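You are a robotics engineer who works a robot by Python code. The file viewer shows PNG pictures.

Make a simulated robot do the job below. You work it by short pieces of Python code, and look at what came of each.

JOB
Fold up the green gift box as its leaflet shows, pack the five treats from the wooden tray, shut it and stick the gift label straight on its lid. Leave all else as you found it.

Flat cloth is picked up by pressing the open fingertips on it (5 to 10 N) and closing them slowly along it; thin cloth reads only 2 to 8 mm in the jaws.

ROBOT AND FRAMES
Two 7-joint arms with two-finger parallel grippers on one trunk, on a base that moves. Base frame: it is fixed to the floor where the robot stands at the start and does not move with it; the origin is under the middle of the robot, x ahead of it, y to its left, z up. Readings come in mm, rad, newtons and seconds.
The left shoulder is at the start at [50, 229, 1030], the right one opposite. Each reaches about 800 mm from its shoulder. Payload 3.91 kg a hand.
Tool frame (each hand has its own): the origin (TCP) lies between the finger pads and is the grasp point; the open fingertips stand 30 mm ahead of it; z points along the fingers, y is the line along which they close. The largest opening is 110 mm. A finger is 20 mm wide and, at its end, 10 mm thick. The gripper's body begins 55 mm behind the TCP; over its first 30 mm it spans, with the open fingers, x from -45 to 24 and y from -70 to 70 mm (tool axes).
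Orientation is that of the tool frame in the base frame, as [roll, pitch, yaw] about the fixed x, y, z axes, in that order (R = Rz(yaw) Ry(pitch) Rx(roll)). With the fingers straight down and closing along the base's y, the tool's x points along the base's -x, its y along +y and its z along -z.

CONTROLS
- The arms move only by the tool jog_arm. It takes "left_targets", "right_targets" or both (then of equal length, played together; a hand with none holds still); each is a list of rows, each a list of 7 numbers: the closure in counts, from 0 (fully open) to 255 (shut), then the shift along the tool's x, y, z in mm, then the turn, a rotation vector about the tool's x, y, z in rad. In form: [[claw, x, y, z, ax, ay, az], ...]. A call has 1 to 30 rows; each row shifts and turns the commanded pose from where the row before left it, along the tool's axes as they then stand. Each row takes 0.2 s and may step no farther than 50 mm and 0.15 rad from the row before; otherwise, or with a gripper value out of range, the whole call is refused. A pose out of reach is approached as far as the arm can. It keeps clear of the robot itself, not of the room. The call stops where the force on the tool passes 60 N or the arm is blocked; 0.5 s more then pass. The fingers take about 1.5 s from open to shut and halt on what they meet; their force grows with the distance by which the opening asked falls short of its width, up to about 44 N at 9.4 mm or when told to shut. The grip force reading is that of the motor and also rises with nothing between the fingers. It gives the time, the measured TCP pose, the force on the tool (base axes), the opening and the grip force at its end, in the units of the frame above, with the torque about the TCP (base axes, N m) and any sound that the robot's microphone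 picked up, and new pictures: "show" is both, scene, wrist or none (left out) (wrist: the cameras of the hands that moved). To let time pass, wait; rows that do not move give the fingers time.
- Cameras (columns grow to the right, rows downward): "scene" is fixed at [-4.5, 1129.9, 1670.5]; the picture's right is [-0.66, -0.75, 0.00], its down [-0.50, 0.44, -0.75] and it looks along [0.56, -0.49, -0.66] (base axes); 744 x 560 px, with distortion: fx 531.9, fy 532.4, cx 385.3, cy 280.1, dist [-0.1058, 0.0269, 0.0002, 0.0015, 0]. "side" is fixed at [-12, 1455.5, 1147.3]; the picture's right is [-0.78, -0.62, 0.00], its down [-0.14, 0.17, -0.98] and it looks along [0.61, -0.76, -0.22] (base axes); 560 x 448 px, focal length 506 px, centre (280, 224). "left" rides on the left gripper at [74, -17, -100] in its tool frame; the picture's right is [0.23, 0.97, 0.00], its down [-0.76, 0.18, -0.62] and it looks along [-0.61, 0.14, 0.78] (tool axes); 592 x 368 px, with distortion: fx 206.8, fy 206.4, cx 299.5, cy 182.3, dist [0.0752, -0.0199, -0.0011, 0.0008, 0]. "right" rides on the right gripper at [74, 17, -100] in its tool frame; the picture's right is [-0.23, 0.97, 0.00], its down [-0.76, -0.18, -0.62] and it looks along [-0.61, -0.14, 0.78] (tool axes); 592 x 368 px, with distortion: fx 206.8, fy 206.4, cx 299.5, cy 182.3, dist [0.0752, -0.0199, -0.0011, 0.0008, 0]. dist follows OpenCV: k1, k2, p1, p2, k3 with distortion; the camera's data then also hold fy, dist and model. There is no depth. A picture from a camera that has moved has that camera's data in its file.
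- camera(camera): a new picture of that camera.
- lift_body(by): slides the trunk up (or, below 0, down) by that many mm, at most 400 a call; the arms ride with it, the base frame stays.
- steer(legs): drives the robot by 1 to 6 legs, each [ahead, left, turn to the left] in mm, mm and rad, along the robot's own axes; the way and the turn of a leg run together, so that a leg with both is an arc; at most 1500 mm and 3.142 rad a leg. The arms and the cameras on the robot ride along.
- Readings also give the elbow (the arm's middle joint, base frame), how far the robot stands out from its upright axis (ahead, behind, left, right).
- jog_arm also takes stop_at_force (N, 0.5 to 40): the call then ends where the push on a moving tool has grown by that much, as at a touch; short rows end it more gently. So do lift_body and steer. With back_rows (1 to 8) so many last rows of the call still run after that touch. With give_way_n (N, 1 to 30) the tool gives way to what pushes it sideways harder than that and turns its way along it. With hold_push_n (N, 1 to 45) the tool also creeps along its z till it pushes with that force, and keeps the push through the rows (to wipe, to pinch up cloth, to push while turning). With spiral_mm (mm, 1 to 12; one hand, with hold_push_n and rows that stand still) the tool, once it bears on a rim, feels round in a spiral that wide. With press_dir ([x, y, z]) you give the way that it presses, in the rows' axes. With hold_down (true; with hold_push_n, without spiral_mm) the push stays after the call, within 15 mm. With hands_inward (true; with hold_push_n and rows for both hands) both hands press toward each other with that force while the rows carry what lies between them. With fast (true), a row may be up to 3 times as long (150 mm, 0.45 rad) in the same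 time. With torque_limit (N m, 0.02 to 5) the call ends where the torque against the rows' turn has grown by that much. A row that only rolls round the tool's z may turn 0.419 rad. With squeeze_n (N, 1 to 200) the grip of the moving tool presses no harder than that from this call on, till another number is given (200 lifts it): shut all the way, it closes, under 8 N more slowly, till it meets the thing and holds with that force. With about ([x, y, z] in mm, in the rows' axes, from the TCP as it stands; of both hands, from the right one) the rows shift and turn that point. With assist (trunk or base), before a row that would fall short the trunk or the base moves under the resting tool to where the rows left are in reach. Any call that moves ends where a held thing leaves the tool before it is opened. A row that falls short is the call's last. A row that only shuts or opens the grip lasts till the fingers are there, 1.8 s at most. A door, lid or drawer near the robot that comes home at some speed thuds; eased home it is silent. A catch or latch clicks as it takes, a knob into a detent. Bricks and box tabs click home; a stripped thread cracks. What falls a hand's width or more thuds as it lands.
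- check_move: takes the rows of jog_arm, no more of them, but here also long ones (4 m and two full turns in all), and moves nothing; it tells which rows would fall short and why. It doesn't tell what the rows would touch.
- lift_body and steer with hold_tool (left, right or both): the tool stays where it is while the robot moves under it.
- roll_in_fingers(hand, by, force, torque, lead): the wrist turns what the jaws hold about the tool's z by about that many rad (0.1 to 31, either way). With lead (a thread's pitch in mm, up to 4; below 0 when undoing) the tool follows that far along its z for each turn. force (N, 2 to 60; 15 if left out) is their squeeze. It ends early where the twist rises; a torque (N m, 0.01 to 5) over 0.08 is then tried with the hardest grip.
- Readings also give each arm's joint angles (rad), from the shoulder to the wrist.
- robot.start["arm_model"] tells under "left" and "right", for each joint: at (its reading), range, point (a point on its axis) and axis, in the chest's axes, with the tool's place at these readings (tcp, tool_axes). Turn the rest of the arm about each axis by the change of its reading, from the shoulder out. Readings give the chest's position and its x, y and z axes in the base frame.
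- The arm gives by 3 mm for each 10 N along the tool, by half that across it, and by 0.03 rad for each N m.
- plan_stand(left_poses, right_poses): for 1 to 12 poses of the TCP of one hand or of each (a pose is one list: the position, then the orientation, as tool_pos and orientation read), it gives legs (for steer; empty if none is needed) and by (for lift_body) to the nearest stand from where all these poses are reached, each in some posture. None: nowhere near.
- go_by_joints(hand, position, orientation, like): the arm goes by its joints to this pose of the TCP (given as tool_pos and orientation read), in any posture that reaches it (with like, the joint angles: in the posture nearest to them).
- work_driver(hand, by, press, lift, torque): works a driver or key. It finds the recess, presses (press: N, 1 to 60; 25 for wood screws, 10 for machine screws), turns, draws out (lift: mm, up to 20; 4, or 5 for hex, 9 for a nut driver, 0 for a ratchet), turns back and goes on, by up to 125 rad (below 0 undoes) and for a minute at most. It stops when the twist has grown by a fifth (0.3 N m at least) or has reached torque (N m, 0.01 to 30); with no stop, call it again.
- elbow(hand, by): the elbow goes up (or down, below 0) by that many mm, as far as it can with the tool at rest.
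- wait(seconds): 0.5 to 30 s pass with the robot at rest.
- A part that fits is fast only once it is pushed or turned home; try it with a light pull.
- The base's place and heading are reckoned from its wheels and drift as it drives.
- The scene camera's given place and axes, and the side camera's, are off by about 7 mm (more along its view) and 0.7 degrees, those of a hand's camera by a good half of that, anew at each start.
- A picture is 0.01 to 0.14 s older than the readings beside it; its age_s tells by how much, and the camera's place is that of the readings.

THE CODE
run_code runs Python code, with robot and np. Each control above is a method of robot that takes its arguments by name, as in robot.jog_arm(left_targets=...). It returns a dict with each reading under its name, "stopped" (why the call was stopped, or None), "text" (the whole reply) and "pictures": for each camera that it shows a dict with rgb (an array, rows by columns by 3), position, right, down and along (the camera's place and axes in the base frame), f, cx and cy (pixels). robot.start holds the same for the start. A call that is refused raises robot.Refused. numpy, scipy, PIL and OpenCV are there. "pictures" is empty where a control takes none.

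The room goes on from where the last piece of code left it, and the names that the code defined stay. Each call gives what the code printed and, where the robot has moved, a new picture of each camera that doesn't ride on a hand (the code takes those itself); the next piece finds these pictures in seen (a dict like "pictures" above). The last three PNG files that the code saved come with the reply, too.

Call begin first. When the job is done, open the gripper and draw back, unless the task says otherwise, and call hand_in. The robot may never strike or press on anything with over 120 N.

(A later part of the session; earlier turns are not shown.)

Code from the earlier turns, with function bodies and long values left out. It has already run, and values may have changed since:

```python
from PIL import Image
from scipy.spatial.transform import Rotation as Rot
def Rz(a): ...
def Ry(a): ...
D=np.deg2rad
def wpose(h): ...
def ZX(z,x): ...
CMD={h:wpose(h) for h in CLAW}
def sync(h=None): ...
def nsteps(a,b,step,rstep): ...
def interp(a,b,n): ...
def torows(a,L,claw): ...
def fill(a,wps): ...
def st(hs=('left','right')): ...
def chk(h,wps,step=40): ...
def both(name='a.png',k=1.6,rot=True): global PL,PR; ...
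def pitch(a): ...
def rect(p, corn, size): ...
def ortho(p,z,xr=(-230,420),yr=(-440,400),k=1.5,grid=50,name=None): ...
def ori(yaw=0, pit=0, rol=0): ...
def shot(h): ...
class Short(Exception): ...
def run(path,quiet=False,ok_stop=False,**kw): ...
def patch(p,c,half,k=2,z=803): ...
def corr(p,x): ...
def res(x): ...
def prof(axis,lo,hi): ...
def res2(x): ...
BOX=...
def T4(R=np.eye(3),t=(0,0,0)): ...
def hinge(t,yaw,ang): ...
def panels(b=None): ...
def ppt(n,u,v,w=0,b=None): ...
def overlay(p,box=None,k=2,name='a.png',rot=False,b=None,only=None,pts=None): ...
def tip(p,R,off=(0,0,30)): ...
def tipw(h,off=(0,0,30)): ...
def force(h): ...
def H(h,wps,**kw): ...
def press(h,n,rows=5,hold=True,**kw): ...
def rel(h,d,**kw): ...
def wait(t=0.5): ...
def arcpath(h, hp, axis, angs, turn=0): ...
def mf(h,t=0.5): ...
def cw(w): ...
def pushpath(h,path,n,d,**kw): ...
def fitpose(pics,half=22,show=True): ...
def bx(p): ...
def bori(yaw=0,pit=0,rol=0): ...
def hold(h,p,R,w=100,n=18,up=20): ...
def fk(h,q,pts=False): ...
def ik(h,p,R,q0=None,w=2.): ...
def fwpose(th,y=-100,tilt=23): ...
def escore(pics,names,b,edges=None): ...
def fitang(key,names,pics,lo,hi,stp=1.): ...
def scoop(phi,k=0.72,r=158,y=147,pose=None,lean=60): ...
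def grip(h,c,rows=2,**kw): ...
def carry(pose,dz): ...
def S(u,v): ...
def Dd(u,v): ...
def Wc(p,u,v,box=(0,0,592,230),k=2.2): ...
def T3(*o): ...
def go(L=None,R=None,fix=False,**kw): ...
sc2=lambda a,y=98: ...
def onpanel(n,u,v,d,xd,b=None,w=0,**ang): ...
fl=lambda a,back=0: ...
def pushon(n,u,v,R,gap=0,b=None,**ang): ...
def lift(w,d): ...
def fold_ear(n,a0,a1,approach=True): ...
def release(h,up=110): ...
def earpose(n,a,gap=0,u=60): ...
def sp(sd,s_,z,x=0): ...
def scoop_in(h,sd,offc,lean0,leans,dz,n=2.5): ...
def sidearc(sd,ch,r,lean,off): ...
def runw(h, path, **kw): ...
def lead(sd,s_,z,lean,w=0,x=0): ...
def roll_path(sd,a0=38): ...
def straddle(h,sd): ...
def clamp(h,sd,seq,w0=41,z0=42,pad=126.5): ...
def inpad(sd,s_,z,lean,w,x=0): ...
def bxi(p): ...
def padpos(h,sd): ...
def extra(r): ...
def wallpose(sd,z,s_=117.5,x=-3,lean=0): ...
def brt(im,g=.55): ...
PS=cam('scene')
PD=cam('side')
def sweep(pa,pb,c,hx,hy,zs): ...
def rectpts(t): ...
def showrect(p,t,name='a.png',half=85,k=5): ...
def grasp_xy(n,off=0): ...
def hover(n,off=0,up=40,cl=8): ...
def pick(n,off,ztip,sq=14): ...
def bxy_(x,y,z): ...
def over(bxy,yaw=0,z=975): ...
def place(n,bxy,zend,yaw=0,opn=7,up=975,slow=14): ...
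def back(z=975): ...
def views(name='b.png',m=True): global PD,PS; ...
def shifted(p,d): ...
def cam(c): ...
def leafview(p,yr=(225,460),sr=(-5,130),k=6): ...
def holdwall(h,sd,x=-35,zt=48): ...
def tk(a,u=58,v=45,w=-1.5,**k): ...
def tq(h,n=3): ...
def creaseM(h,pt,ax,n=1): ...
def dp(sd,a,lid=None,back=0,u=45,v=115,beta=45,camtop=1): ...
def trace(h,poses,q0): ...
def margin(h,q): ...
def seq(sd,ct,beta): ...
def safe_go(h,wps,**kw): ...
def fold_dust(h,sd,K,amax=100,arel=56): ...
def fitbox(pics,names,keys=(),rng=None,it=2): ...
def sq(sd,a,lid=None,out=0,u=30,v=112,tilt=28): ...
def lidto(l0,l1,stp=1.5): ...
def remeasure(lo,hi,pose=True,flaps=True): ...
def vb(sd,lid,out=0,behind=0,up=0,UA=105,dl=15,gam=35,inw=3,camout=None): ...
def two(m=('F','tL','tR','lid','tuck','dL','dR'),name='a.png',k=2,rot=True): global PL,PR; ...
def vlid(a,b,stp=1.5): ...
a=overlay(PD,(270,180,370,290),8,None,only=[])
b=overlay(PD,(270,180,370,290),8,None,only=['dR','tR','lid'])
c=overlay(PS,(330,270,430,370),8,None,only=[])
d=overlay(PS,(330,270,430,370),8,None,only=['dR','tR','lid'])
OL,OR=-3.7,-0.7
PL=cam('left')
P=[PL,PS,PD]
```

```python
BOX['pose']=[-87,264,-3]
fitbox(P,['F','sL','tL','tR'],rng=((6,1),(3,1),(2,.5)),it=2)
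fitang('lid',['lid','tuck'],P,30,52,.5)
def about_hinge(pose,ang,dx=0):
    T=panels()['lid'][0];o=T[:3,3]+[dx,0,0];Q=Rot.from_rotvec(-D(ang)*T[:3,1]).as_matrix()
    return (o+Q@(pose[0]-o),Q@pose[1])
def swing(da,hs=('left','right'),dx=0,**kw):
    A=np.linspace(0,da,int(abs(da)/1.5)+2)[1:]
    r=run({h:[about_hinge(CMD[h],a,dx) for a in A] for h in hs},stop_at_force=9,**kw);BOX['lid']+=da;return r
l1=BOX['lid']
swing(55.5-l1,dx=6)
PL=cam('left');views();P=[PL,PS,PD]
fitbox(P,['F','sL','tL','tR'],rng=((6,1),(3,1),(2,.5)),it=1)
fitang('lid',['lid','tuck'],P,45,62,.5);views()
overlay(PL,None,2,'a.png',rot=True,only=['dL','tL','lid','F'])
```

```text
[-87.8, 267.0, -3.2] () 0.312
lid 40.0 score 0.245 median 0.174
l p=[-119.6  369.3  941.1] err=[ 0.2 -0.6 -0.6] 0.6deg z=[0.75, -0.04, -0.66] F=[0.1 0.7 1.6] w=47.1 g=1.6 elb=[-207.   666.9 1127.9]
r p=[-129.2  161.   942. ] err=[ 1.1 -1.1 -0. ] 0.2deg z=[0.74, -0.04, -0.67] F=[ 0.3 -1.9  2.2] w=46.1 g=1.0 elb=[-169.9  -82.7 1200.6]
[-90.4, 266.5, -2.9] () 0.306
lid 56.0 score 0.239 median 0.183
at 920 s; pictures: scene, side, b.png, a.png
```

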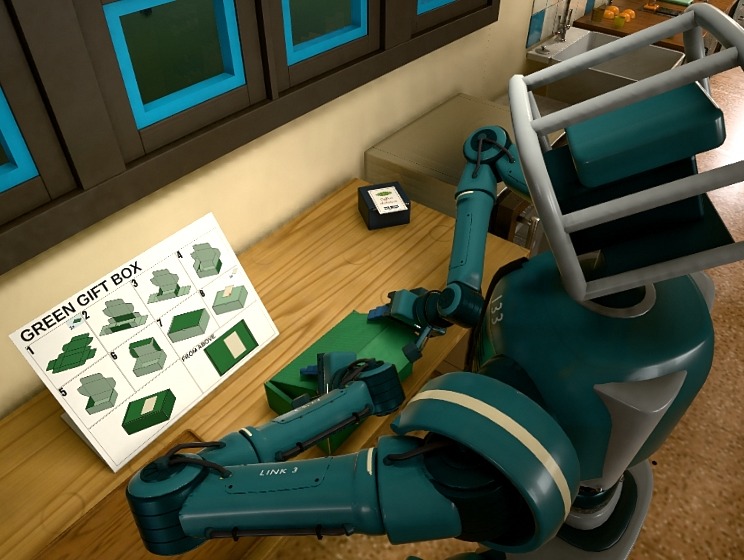

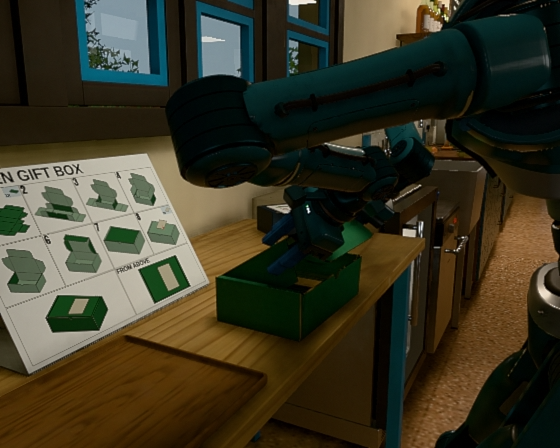

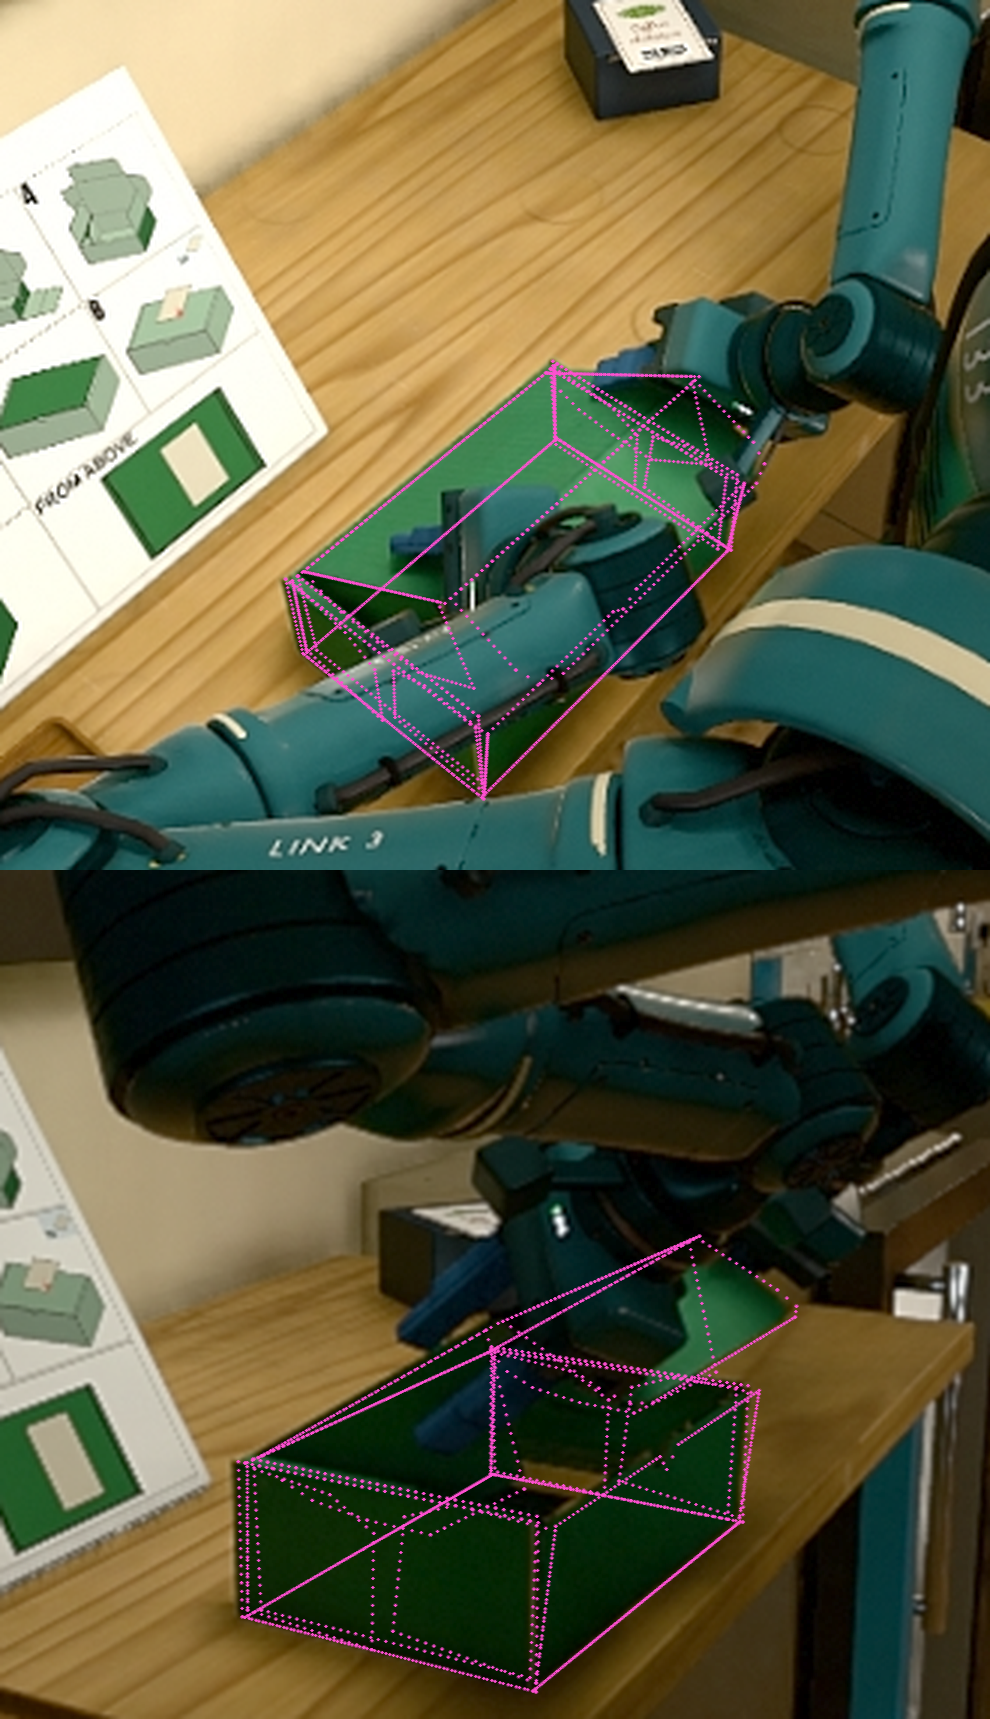

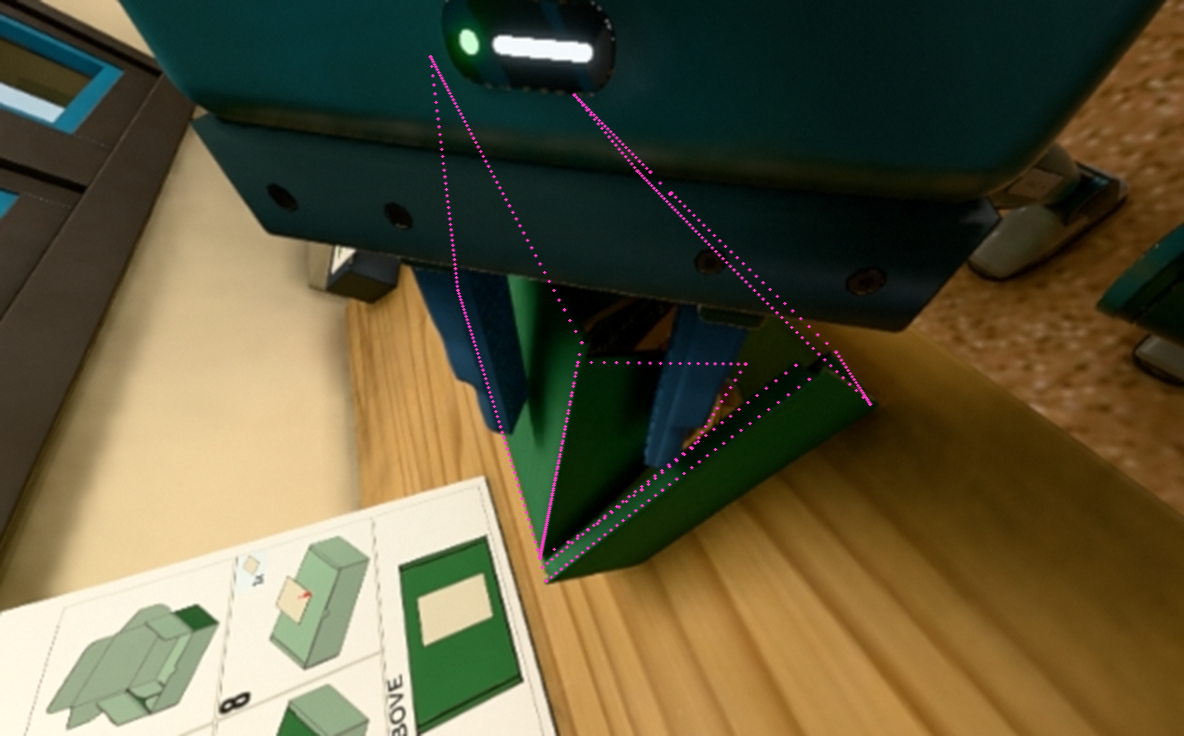

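```python
T=panels()['lid'][0];nout=-T[:3,2];Vv=T[:3,1]
go(L=[lift(CMD['left'],3*nout+2*Vv),lift(CMD['left'],10*nout+12*Vv)],R=[lift(CMD['right'],-2*Vv),lift(CMD['right'],-4*Vv)],step=3,quiet=True)
go(L=[lift(CMD['left'],50*nout+40*Vv)],step=15)
go(L=[(np.array([-150,430,1040.]),bori(-90,10,0)@np.eye(3) if False else Rz(D(BOX['pose'][2]))@Ry(-D(14))@ori(-90))])
wait(.5);PL=cam('left');views();P=[PL,PS,PD]
BOX['pose']=[-89,265,-3]
fitbox(P,['F','sL','tL','lid','tuck'],keys=('lid','tuck','F'),rng=((4,1),(3,1),(1.5,.5)),it=1);views()
overlay(PL,None,2,'a.png',rot=True,only=['dL','tL','lid','F','tuck','sL'])
```

```text
l p=[-85.5 419.2 992.1] err=[-0.5 -0.9 -0.2] 0.4deg z=[0.75, -0.03, -0.66] F=[-1.   0.1 -0.5] w=46.3 g=0.0 elb=[-250.3  721.  1174.6]
l p=[-149.1  429.  1039.7] err=[ 0.9 -1.  -0.3] 0.4deg z=[0.25, -0.01, -0.97] F=[-0.5  0.1 -0.2] w=46.3 g=0.2 elb=[-254.   723.3 1203.7]
[-90.4, 266.5, -2.8, 55.0, 61.9, 86.0] ('lid', 'tuck', 'F') 0.327
at 926 s; pictures: scene, side, b.png, a.png
```

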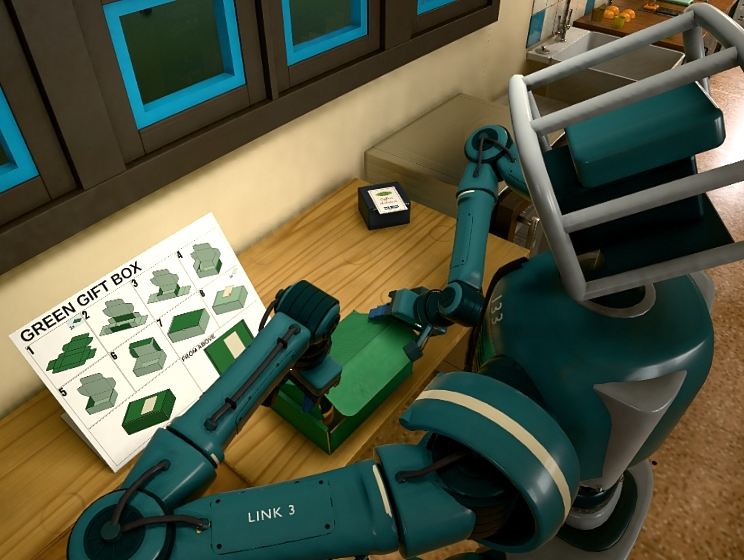

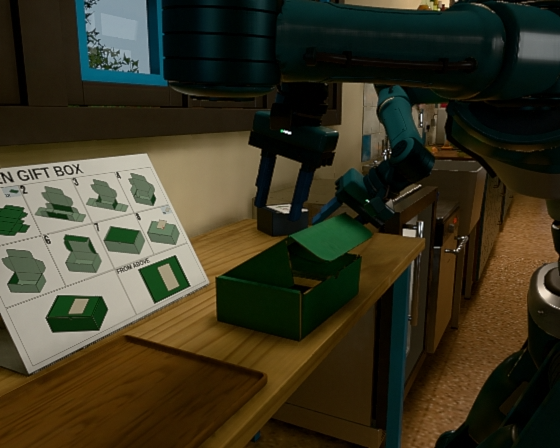

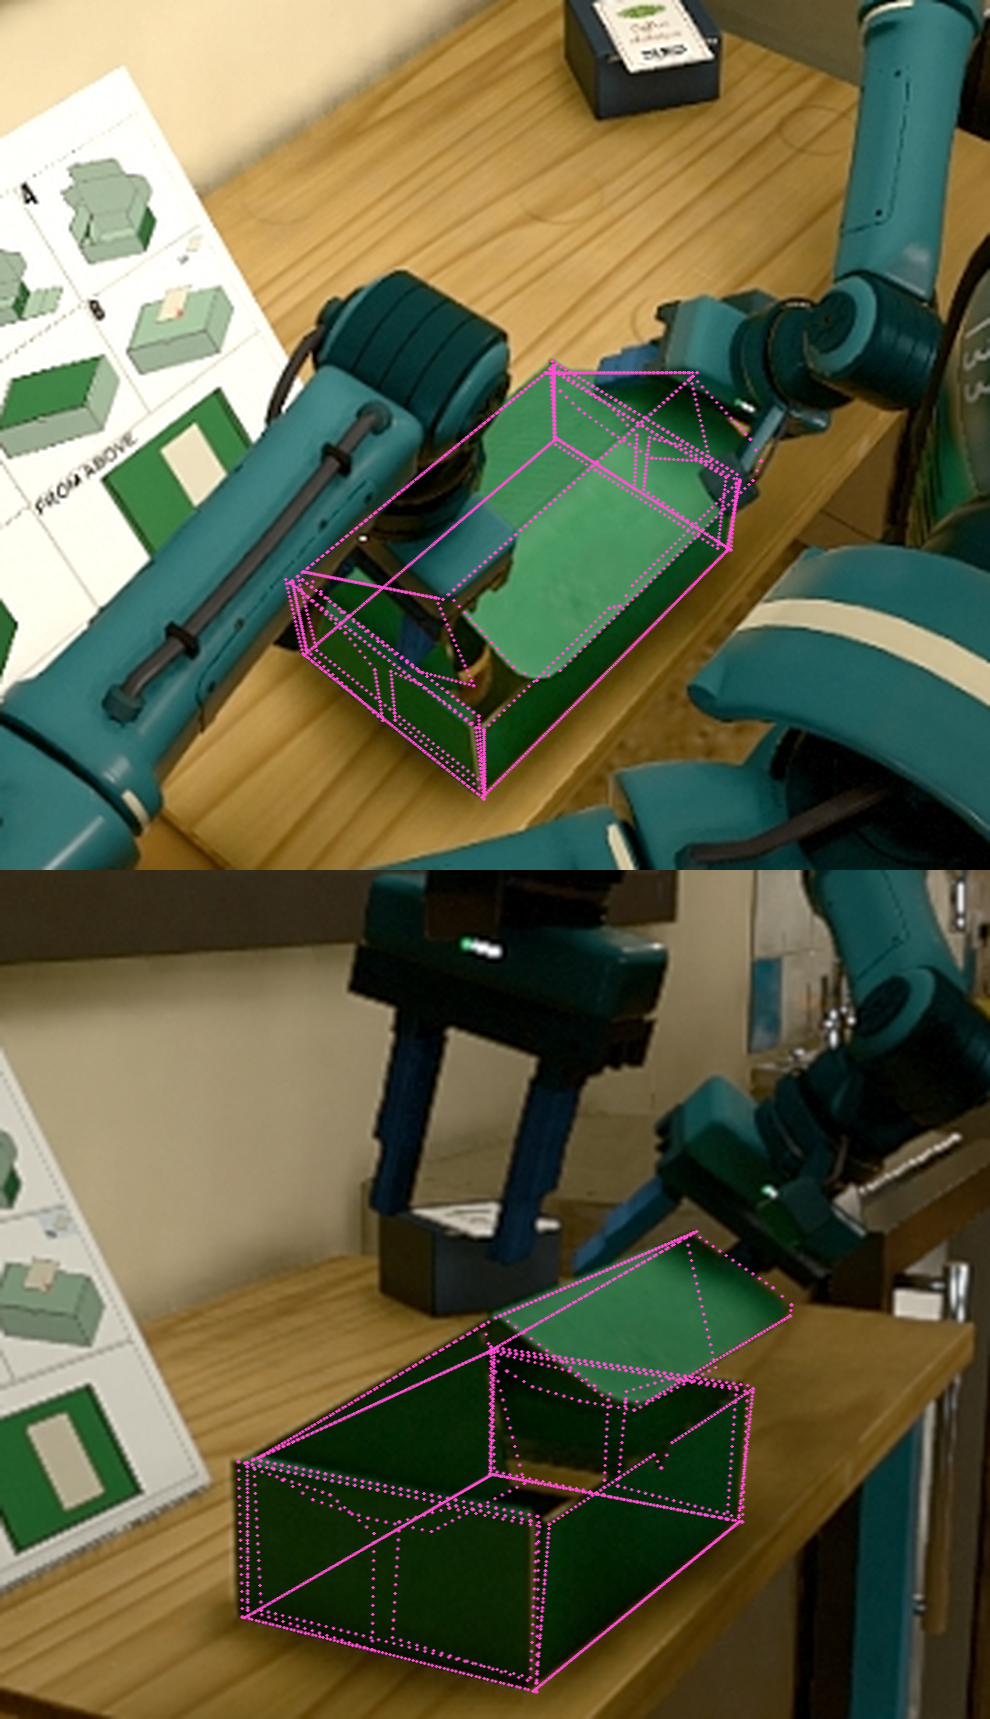

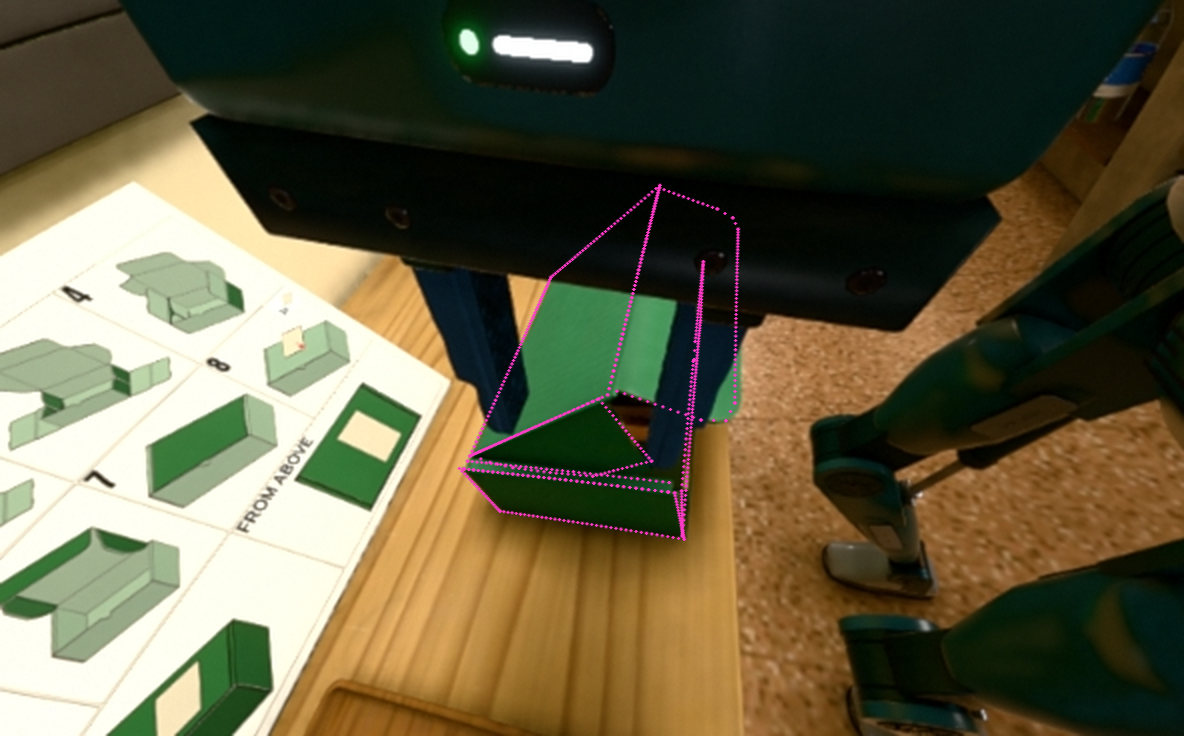

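```python
lk=BOX['lid']
swing(-14,hs=('right',));print(mf('right'))
T=panels()['lid'][0];nout=-T[:3,2];Vv=T[:3,1]
go(R=[lift(CMD['right'],15*nout-25*Vv),lift(CMD['right'],50*nout-50*Vv)],step=10)
PL=cam('left');views();P=[PL,PS,PD];fitang('lid',['lid','tuck'],P,25,58,.5)
def bstop(gap,zt=45,y=0): return tip(bx([78.5+3+10+gap,y,zt]),bori(-180))
pR=CMD['right'][0]
wps=[(np.array([-60,110,1060.]),ori(-90)),(np.array([30,170,1040.]),ori(-135)),bstop(30,170,-20)]
safe_go('right',wps,cr=cw(70));chk('right',[bstop(20,45,-10),bstop(0,45,-10)])
PR=cam('right');overlay(PR,None,2,'a.png',only=['Bk','lid','tL','tR']);views()
```

```text
r p=[-110.7  154.8  965.5] err=[ 1.6 -2.5 -1.6] 0.2deg z=[0.56, -0.03, -0.83] F=[ 0.2 -1.2  0.6] w=46.4 g=0.4 elb=[-187.6 -118.2 1235.1]
[ 1.  -0.9  0.1]
r p=[ -77.8  108.8 1002. ] err=[0.1 3.3 1.1] 0.3deg z=[0.55, -0.03, -0.83] F=[0.4 0.5 0.4] w=46.1 g=0.0 elb=[-223.9 -168.2 1255. ]
lid 41.0 score 0.304 median 0.158
r p=[  31.1  240.  1004.6] err=[ 1.1 -0.6  2.6] 0.6deg z=[0.01, -0.0, -1.0] F=[-0.3 -0.1  0. ] w=70.2 g=0.0 elb=[-151.9    7.6 1245.5]
right every row is in reach
at 936 s; pictures: scene, side, a.png, b.png
```

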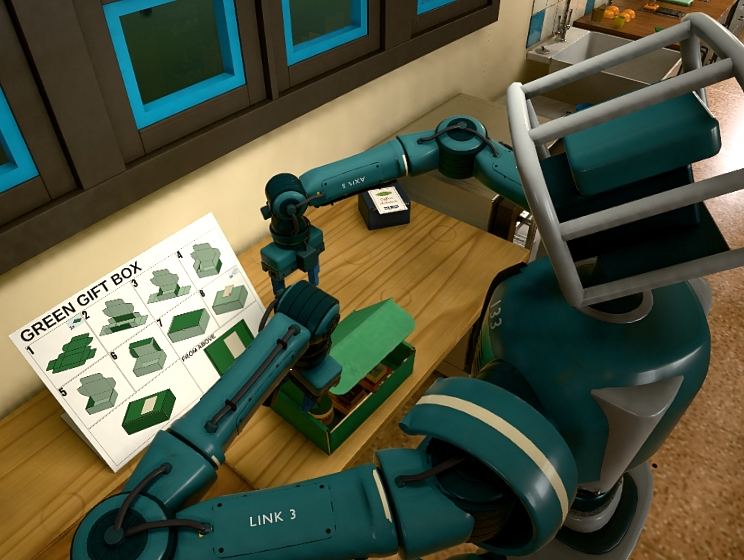

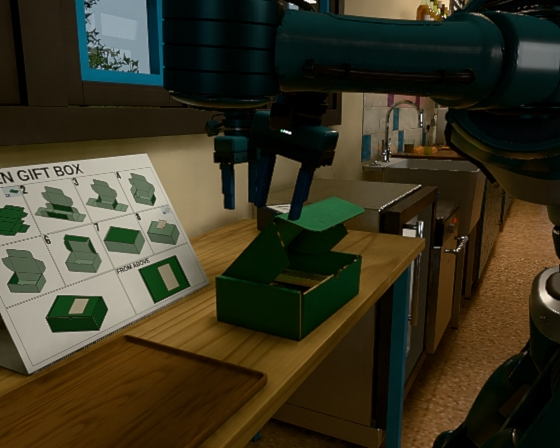

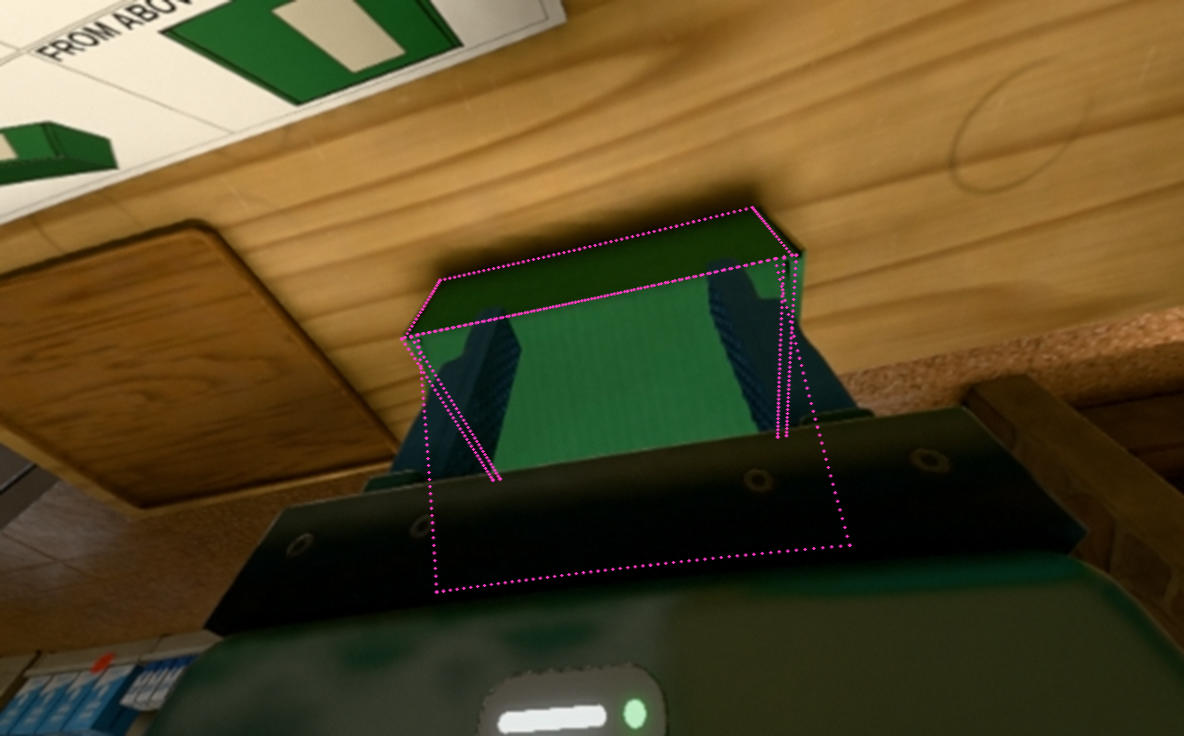

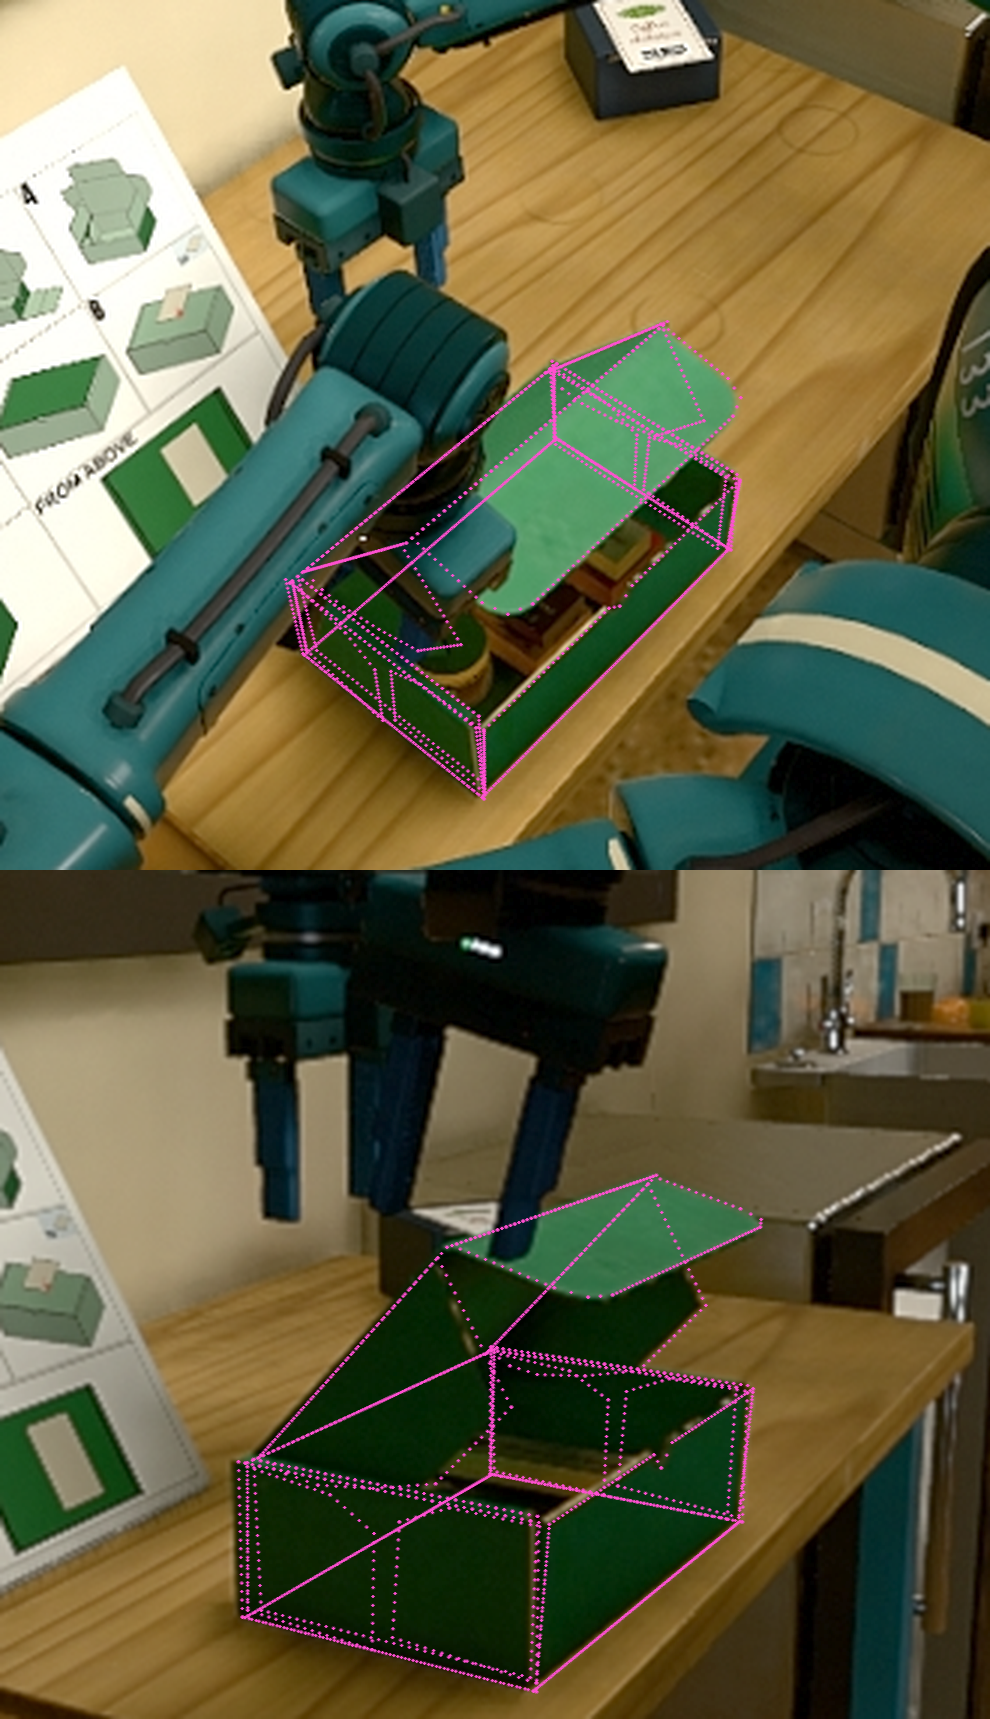

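```python
r=go(R=[bstop(20,52,-5)],step=15,stop_at_force=4,quiet=True)
go(R=[bstop(8,52,-5)],step=4,fix=True,quiet=True);go(R=[bstop(1,52,-5)],step=2)
WT=62.5
def tv(lid,a,up=0,y=15,WB=41.,psi=45):
    T=panels({**BOX,'lid':lid})['lid'][0];U,V,Wn=T[:3,0],T[:3,1],T[:3,2]
    UB=154+(WB+3*np.cos(D(a)))/np.tan(D(a))+3*np.sin(D(a))
    Bc=(T@[UB,y,WB,1])[:3];ax=np.cos(D(psi))*U-np.sin(D(psi))*Wn;c=-np.sin(D(psi))*U-np.cos(D(psi))*Wn
    return (Bc+WT/2*c+(30+up)*ax,ZX(-ax,V))
lk=BOX['lid']
chk('left',[tv(lk,56,50),tv(lk,56),tv(56.5,58),tv(56.5,104),tv(67,104)])
go(L=[tv(lk,56,50),tv(lk,56,12)],cl=cw(WT),fix=True,step=20)
go(L=[tv(lk,56,0)],step=3,quiet=True)
run({'left':[tv(l,57) for l in np.linspace(lk,56.5,11)[1:]]},stop_at_force=8)
BOX['lid']=56.5
PL=cam('left');PR=cam('right');views();P=[PL,PS,PD,PR]
fitang('lid',['lid','tuck'],P,48,62,.5)
Image.fromarray(brt(np.vstack([overlay(PL,None,2,None,rot=True,only=['dL','tL','lid','F','tuck','sL']),overlay(PR,None,2,None,only=['Bk','lid','tL','tR'])]),.7)).save('a.png')
```

```text
r p=[  2.8 256.6 885.3] err=[ 1.1 -0.5  1.3] 0.3deg z=[0.0, 0.0, -1.0] F=[ 0.7 -0.6 -0.9] w=70.2 g=0.2 elb=[-148.8   23.9 1184.8]
left every row is in reach
l p=[-135.5  284.1 1029. ] err=[ 0.   0.4 -0.8] 0.7deg z=[-0.04, 0.01, -1.0] F=[-0.9  0.2 -0.7] w=62.3 g=0.1 elb=[-158.4  583.6 1190.3]
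l p=[-166.3  285.1  977. ] err=[ 1.  -0.3 -2.4] 0.4deg z=[0.23, -0.01, -0.97] F=[ 1.3 -0.7  0.3] w=62.6 g=0.2 elb=[-156.4  578.9 1172.4]
lid 55.0 score 0.21 median 0.141
at 950 s; pictures: scene, side, b.png, a.png
```

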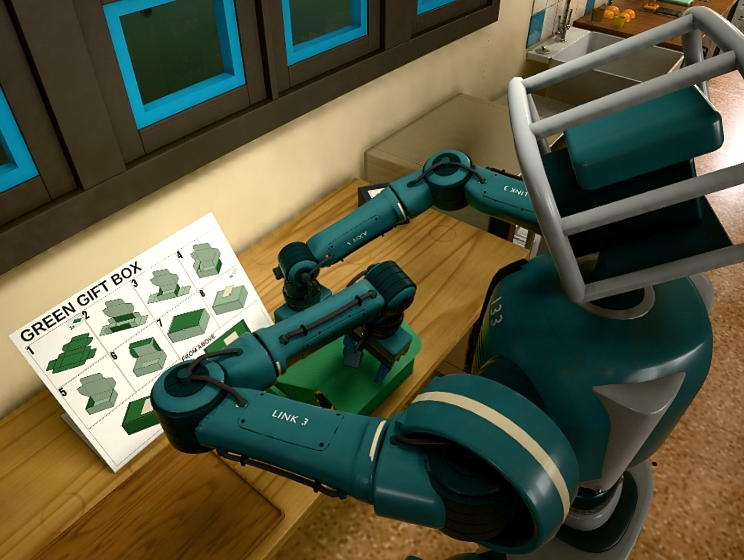

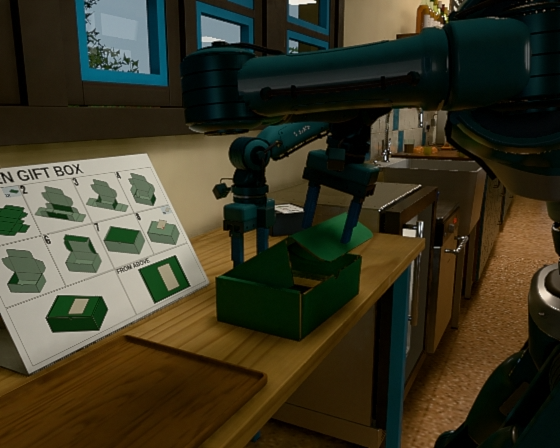

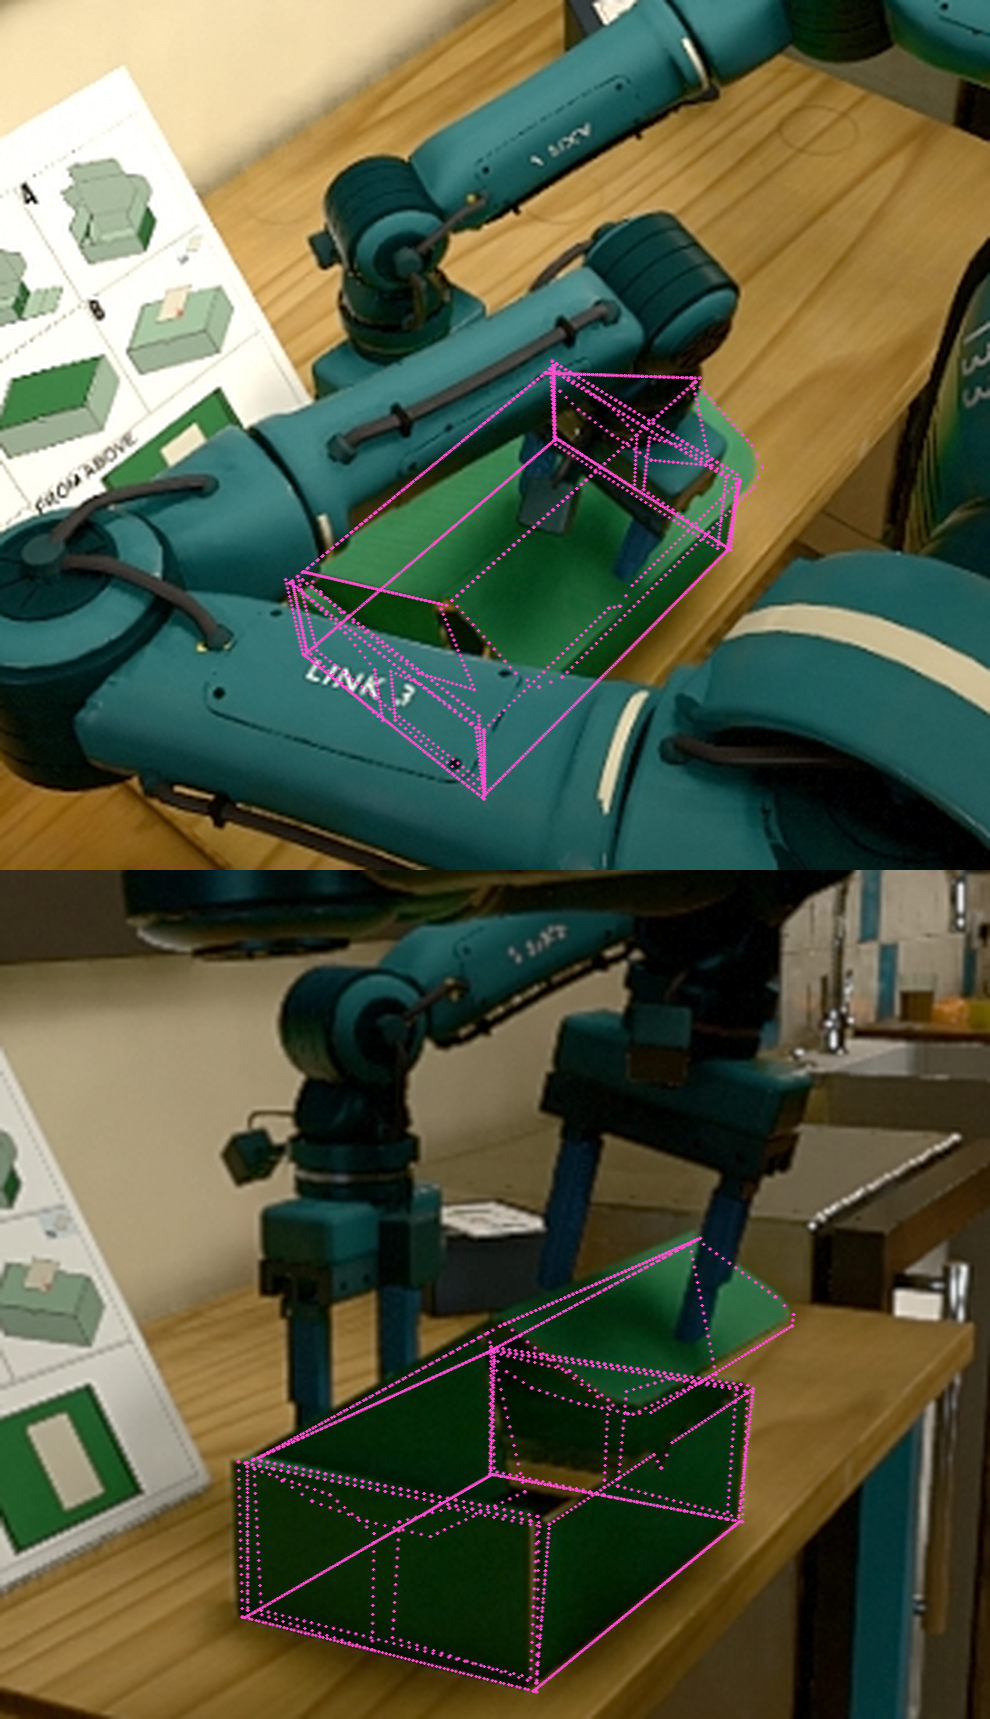

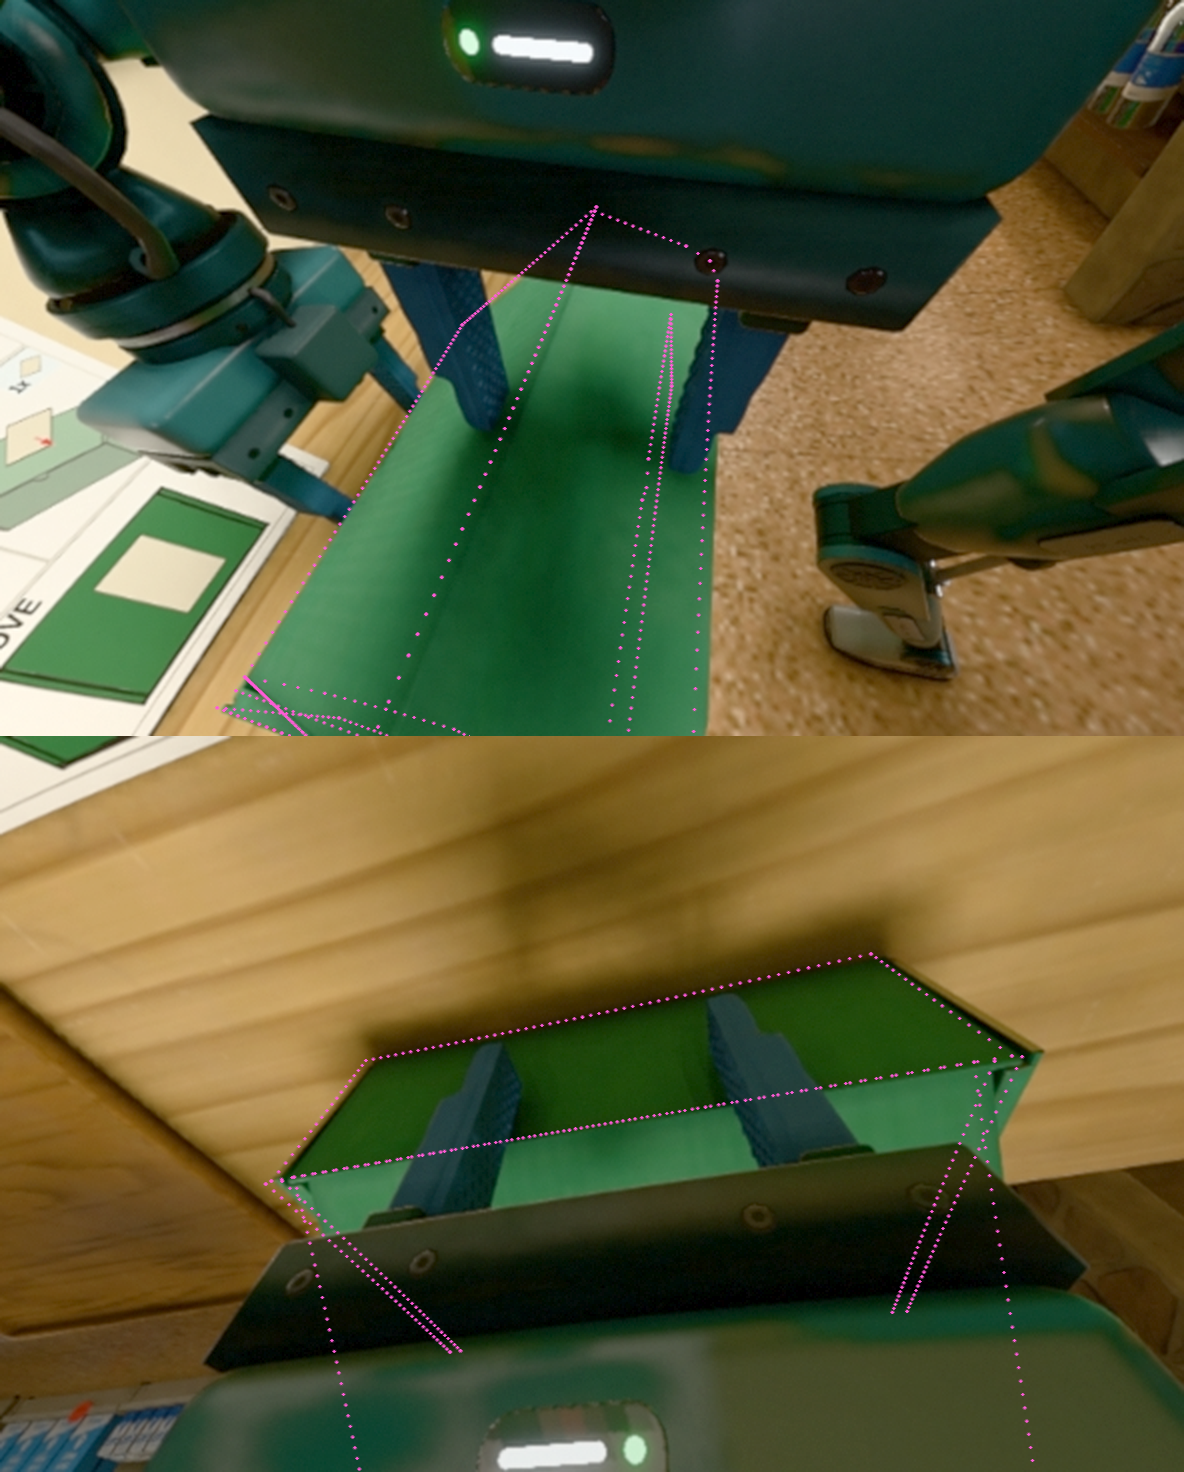

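```python
run({'left':[tv(57,a) for a in np.linspace(57,99,10)[1:]]},stop_at_force=14)
print(force('right'))
BOX.update(lid=56,tuck=97)
PL=cam('left');views();P=[PL,PS,PD]
fitang('tuck',['tuck'],P,80,110);fitang('lid',['lid','tuck'],P,50,64,.5);views()
Image.fromarray(brt(overlay(PL,None,2,None,rot=True,only=['lid','F','tuck']),.6)).save('a.png')
```

```text
l p=[-139.7  283.3  960. ] err=[-0.2 -0.6 -0.4] 0.3deg z=[0.23, -0.01, -0.97] F=[-3.3 -1.   2.2] w=62.8 g=1.5 elb=[-160.5  583.  1165.1]
[0.6 0.9 0.3]
tuck 97.0 score 0.301 median 0.202
lid 55.5 score 0.273 median 0.184
at 952 s; pictures: scene, side, b.png, a.png
```

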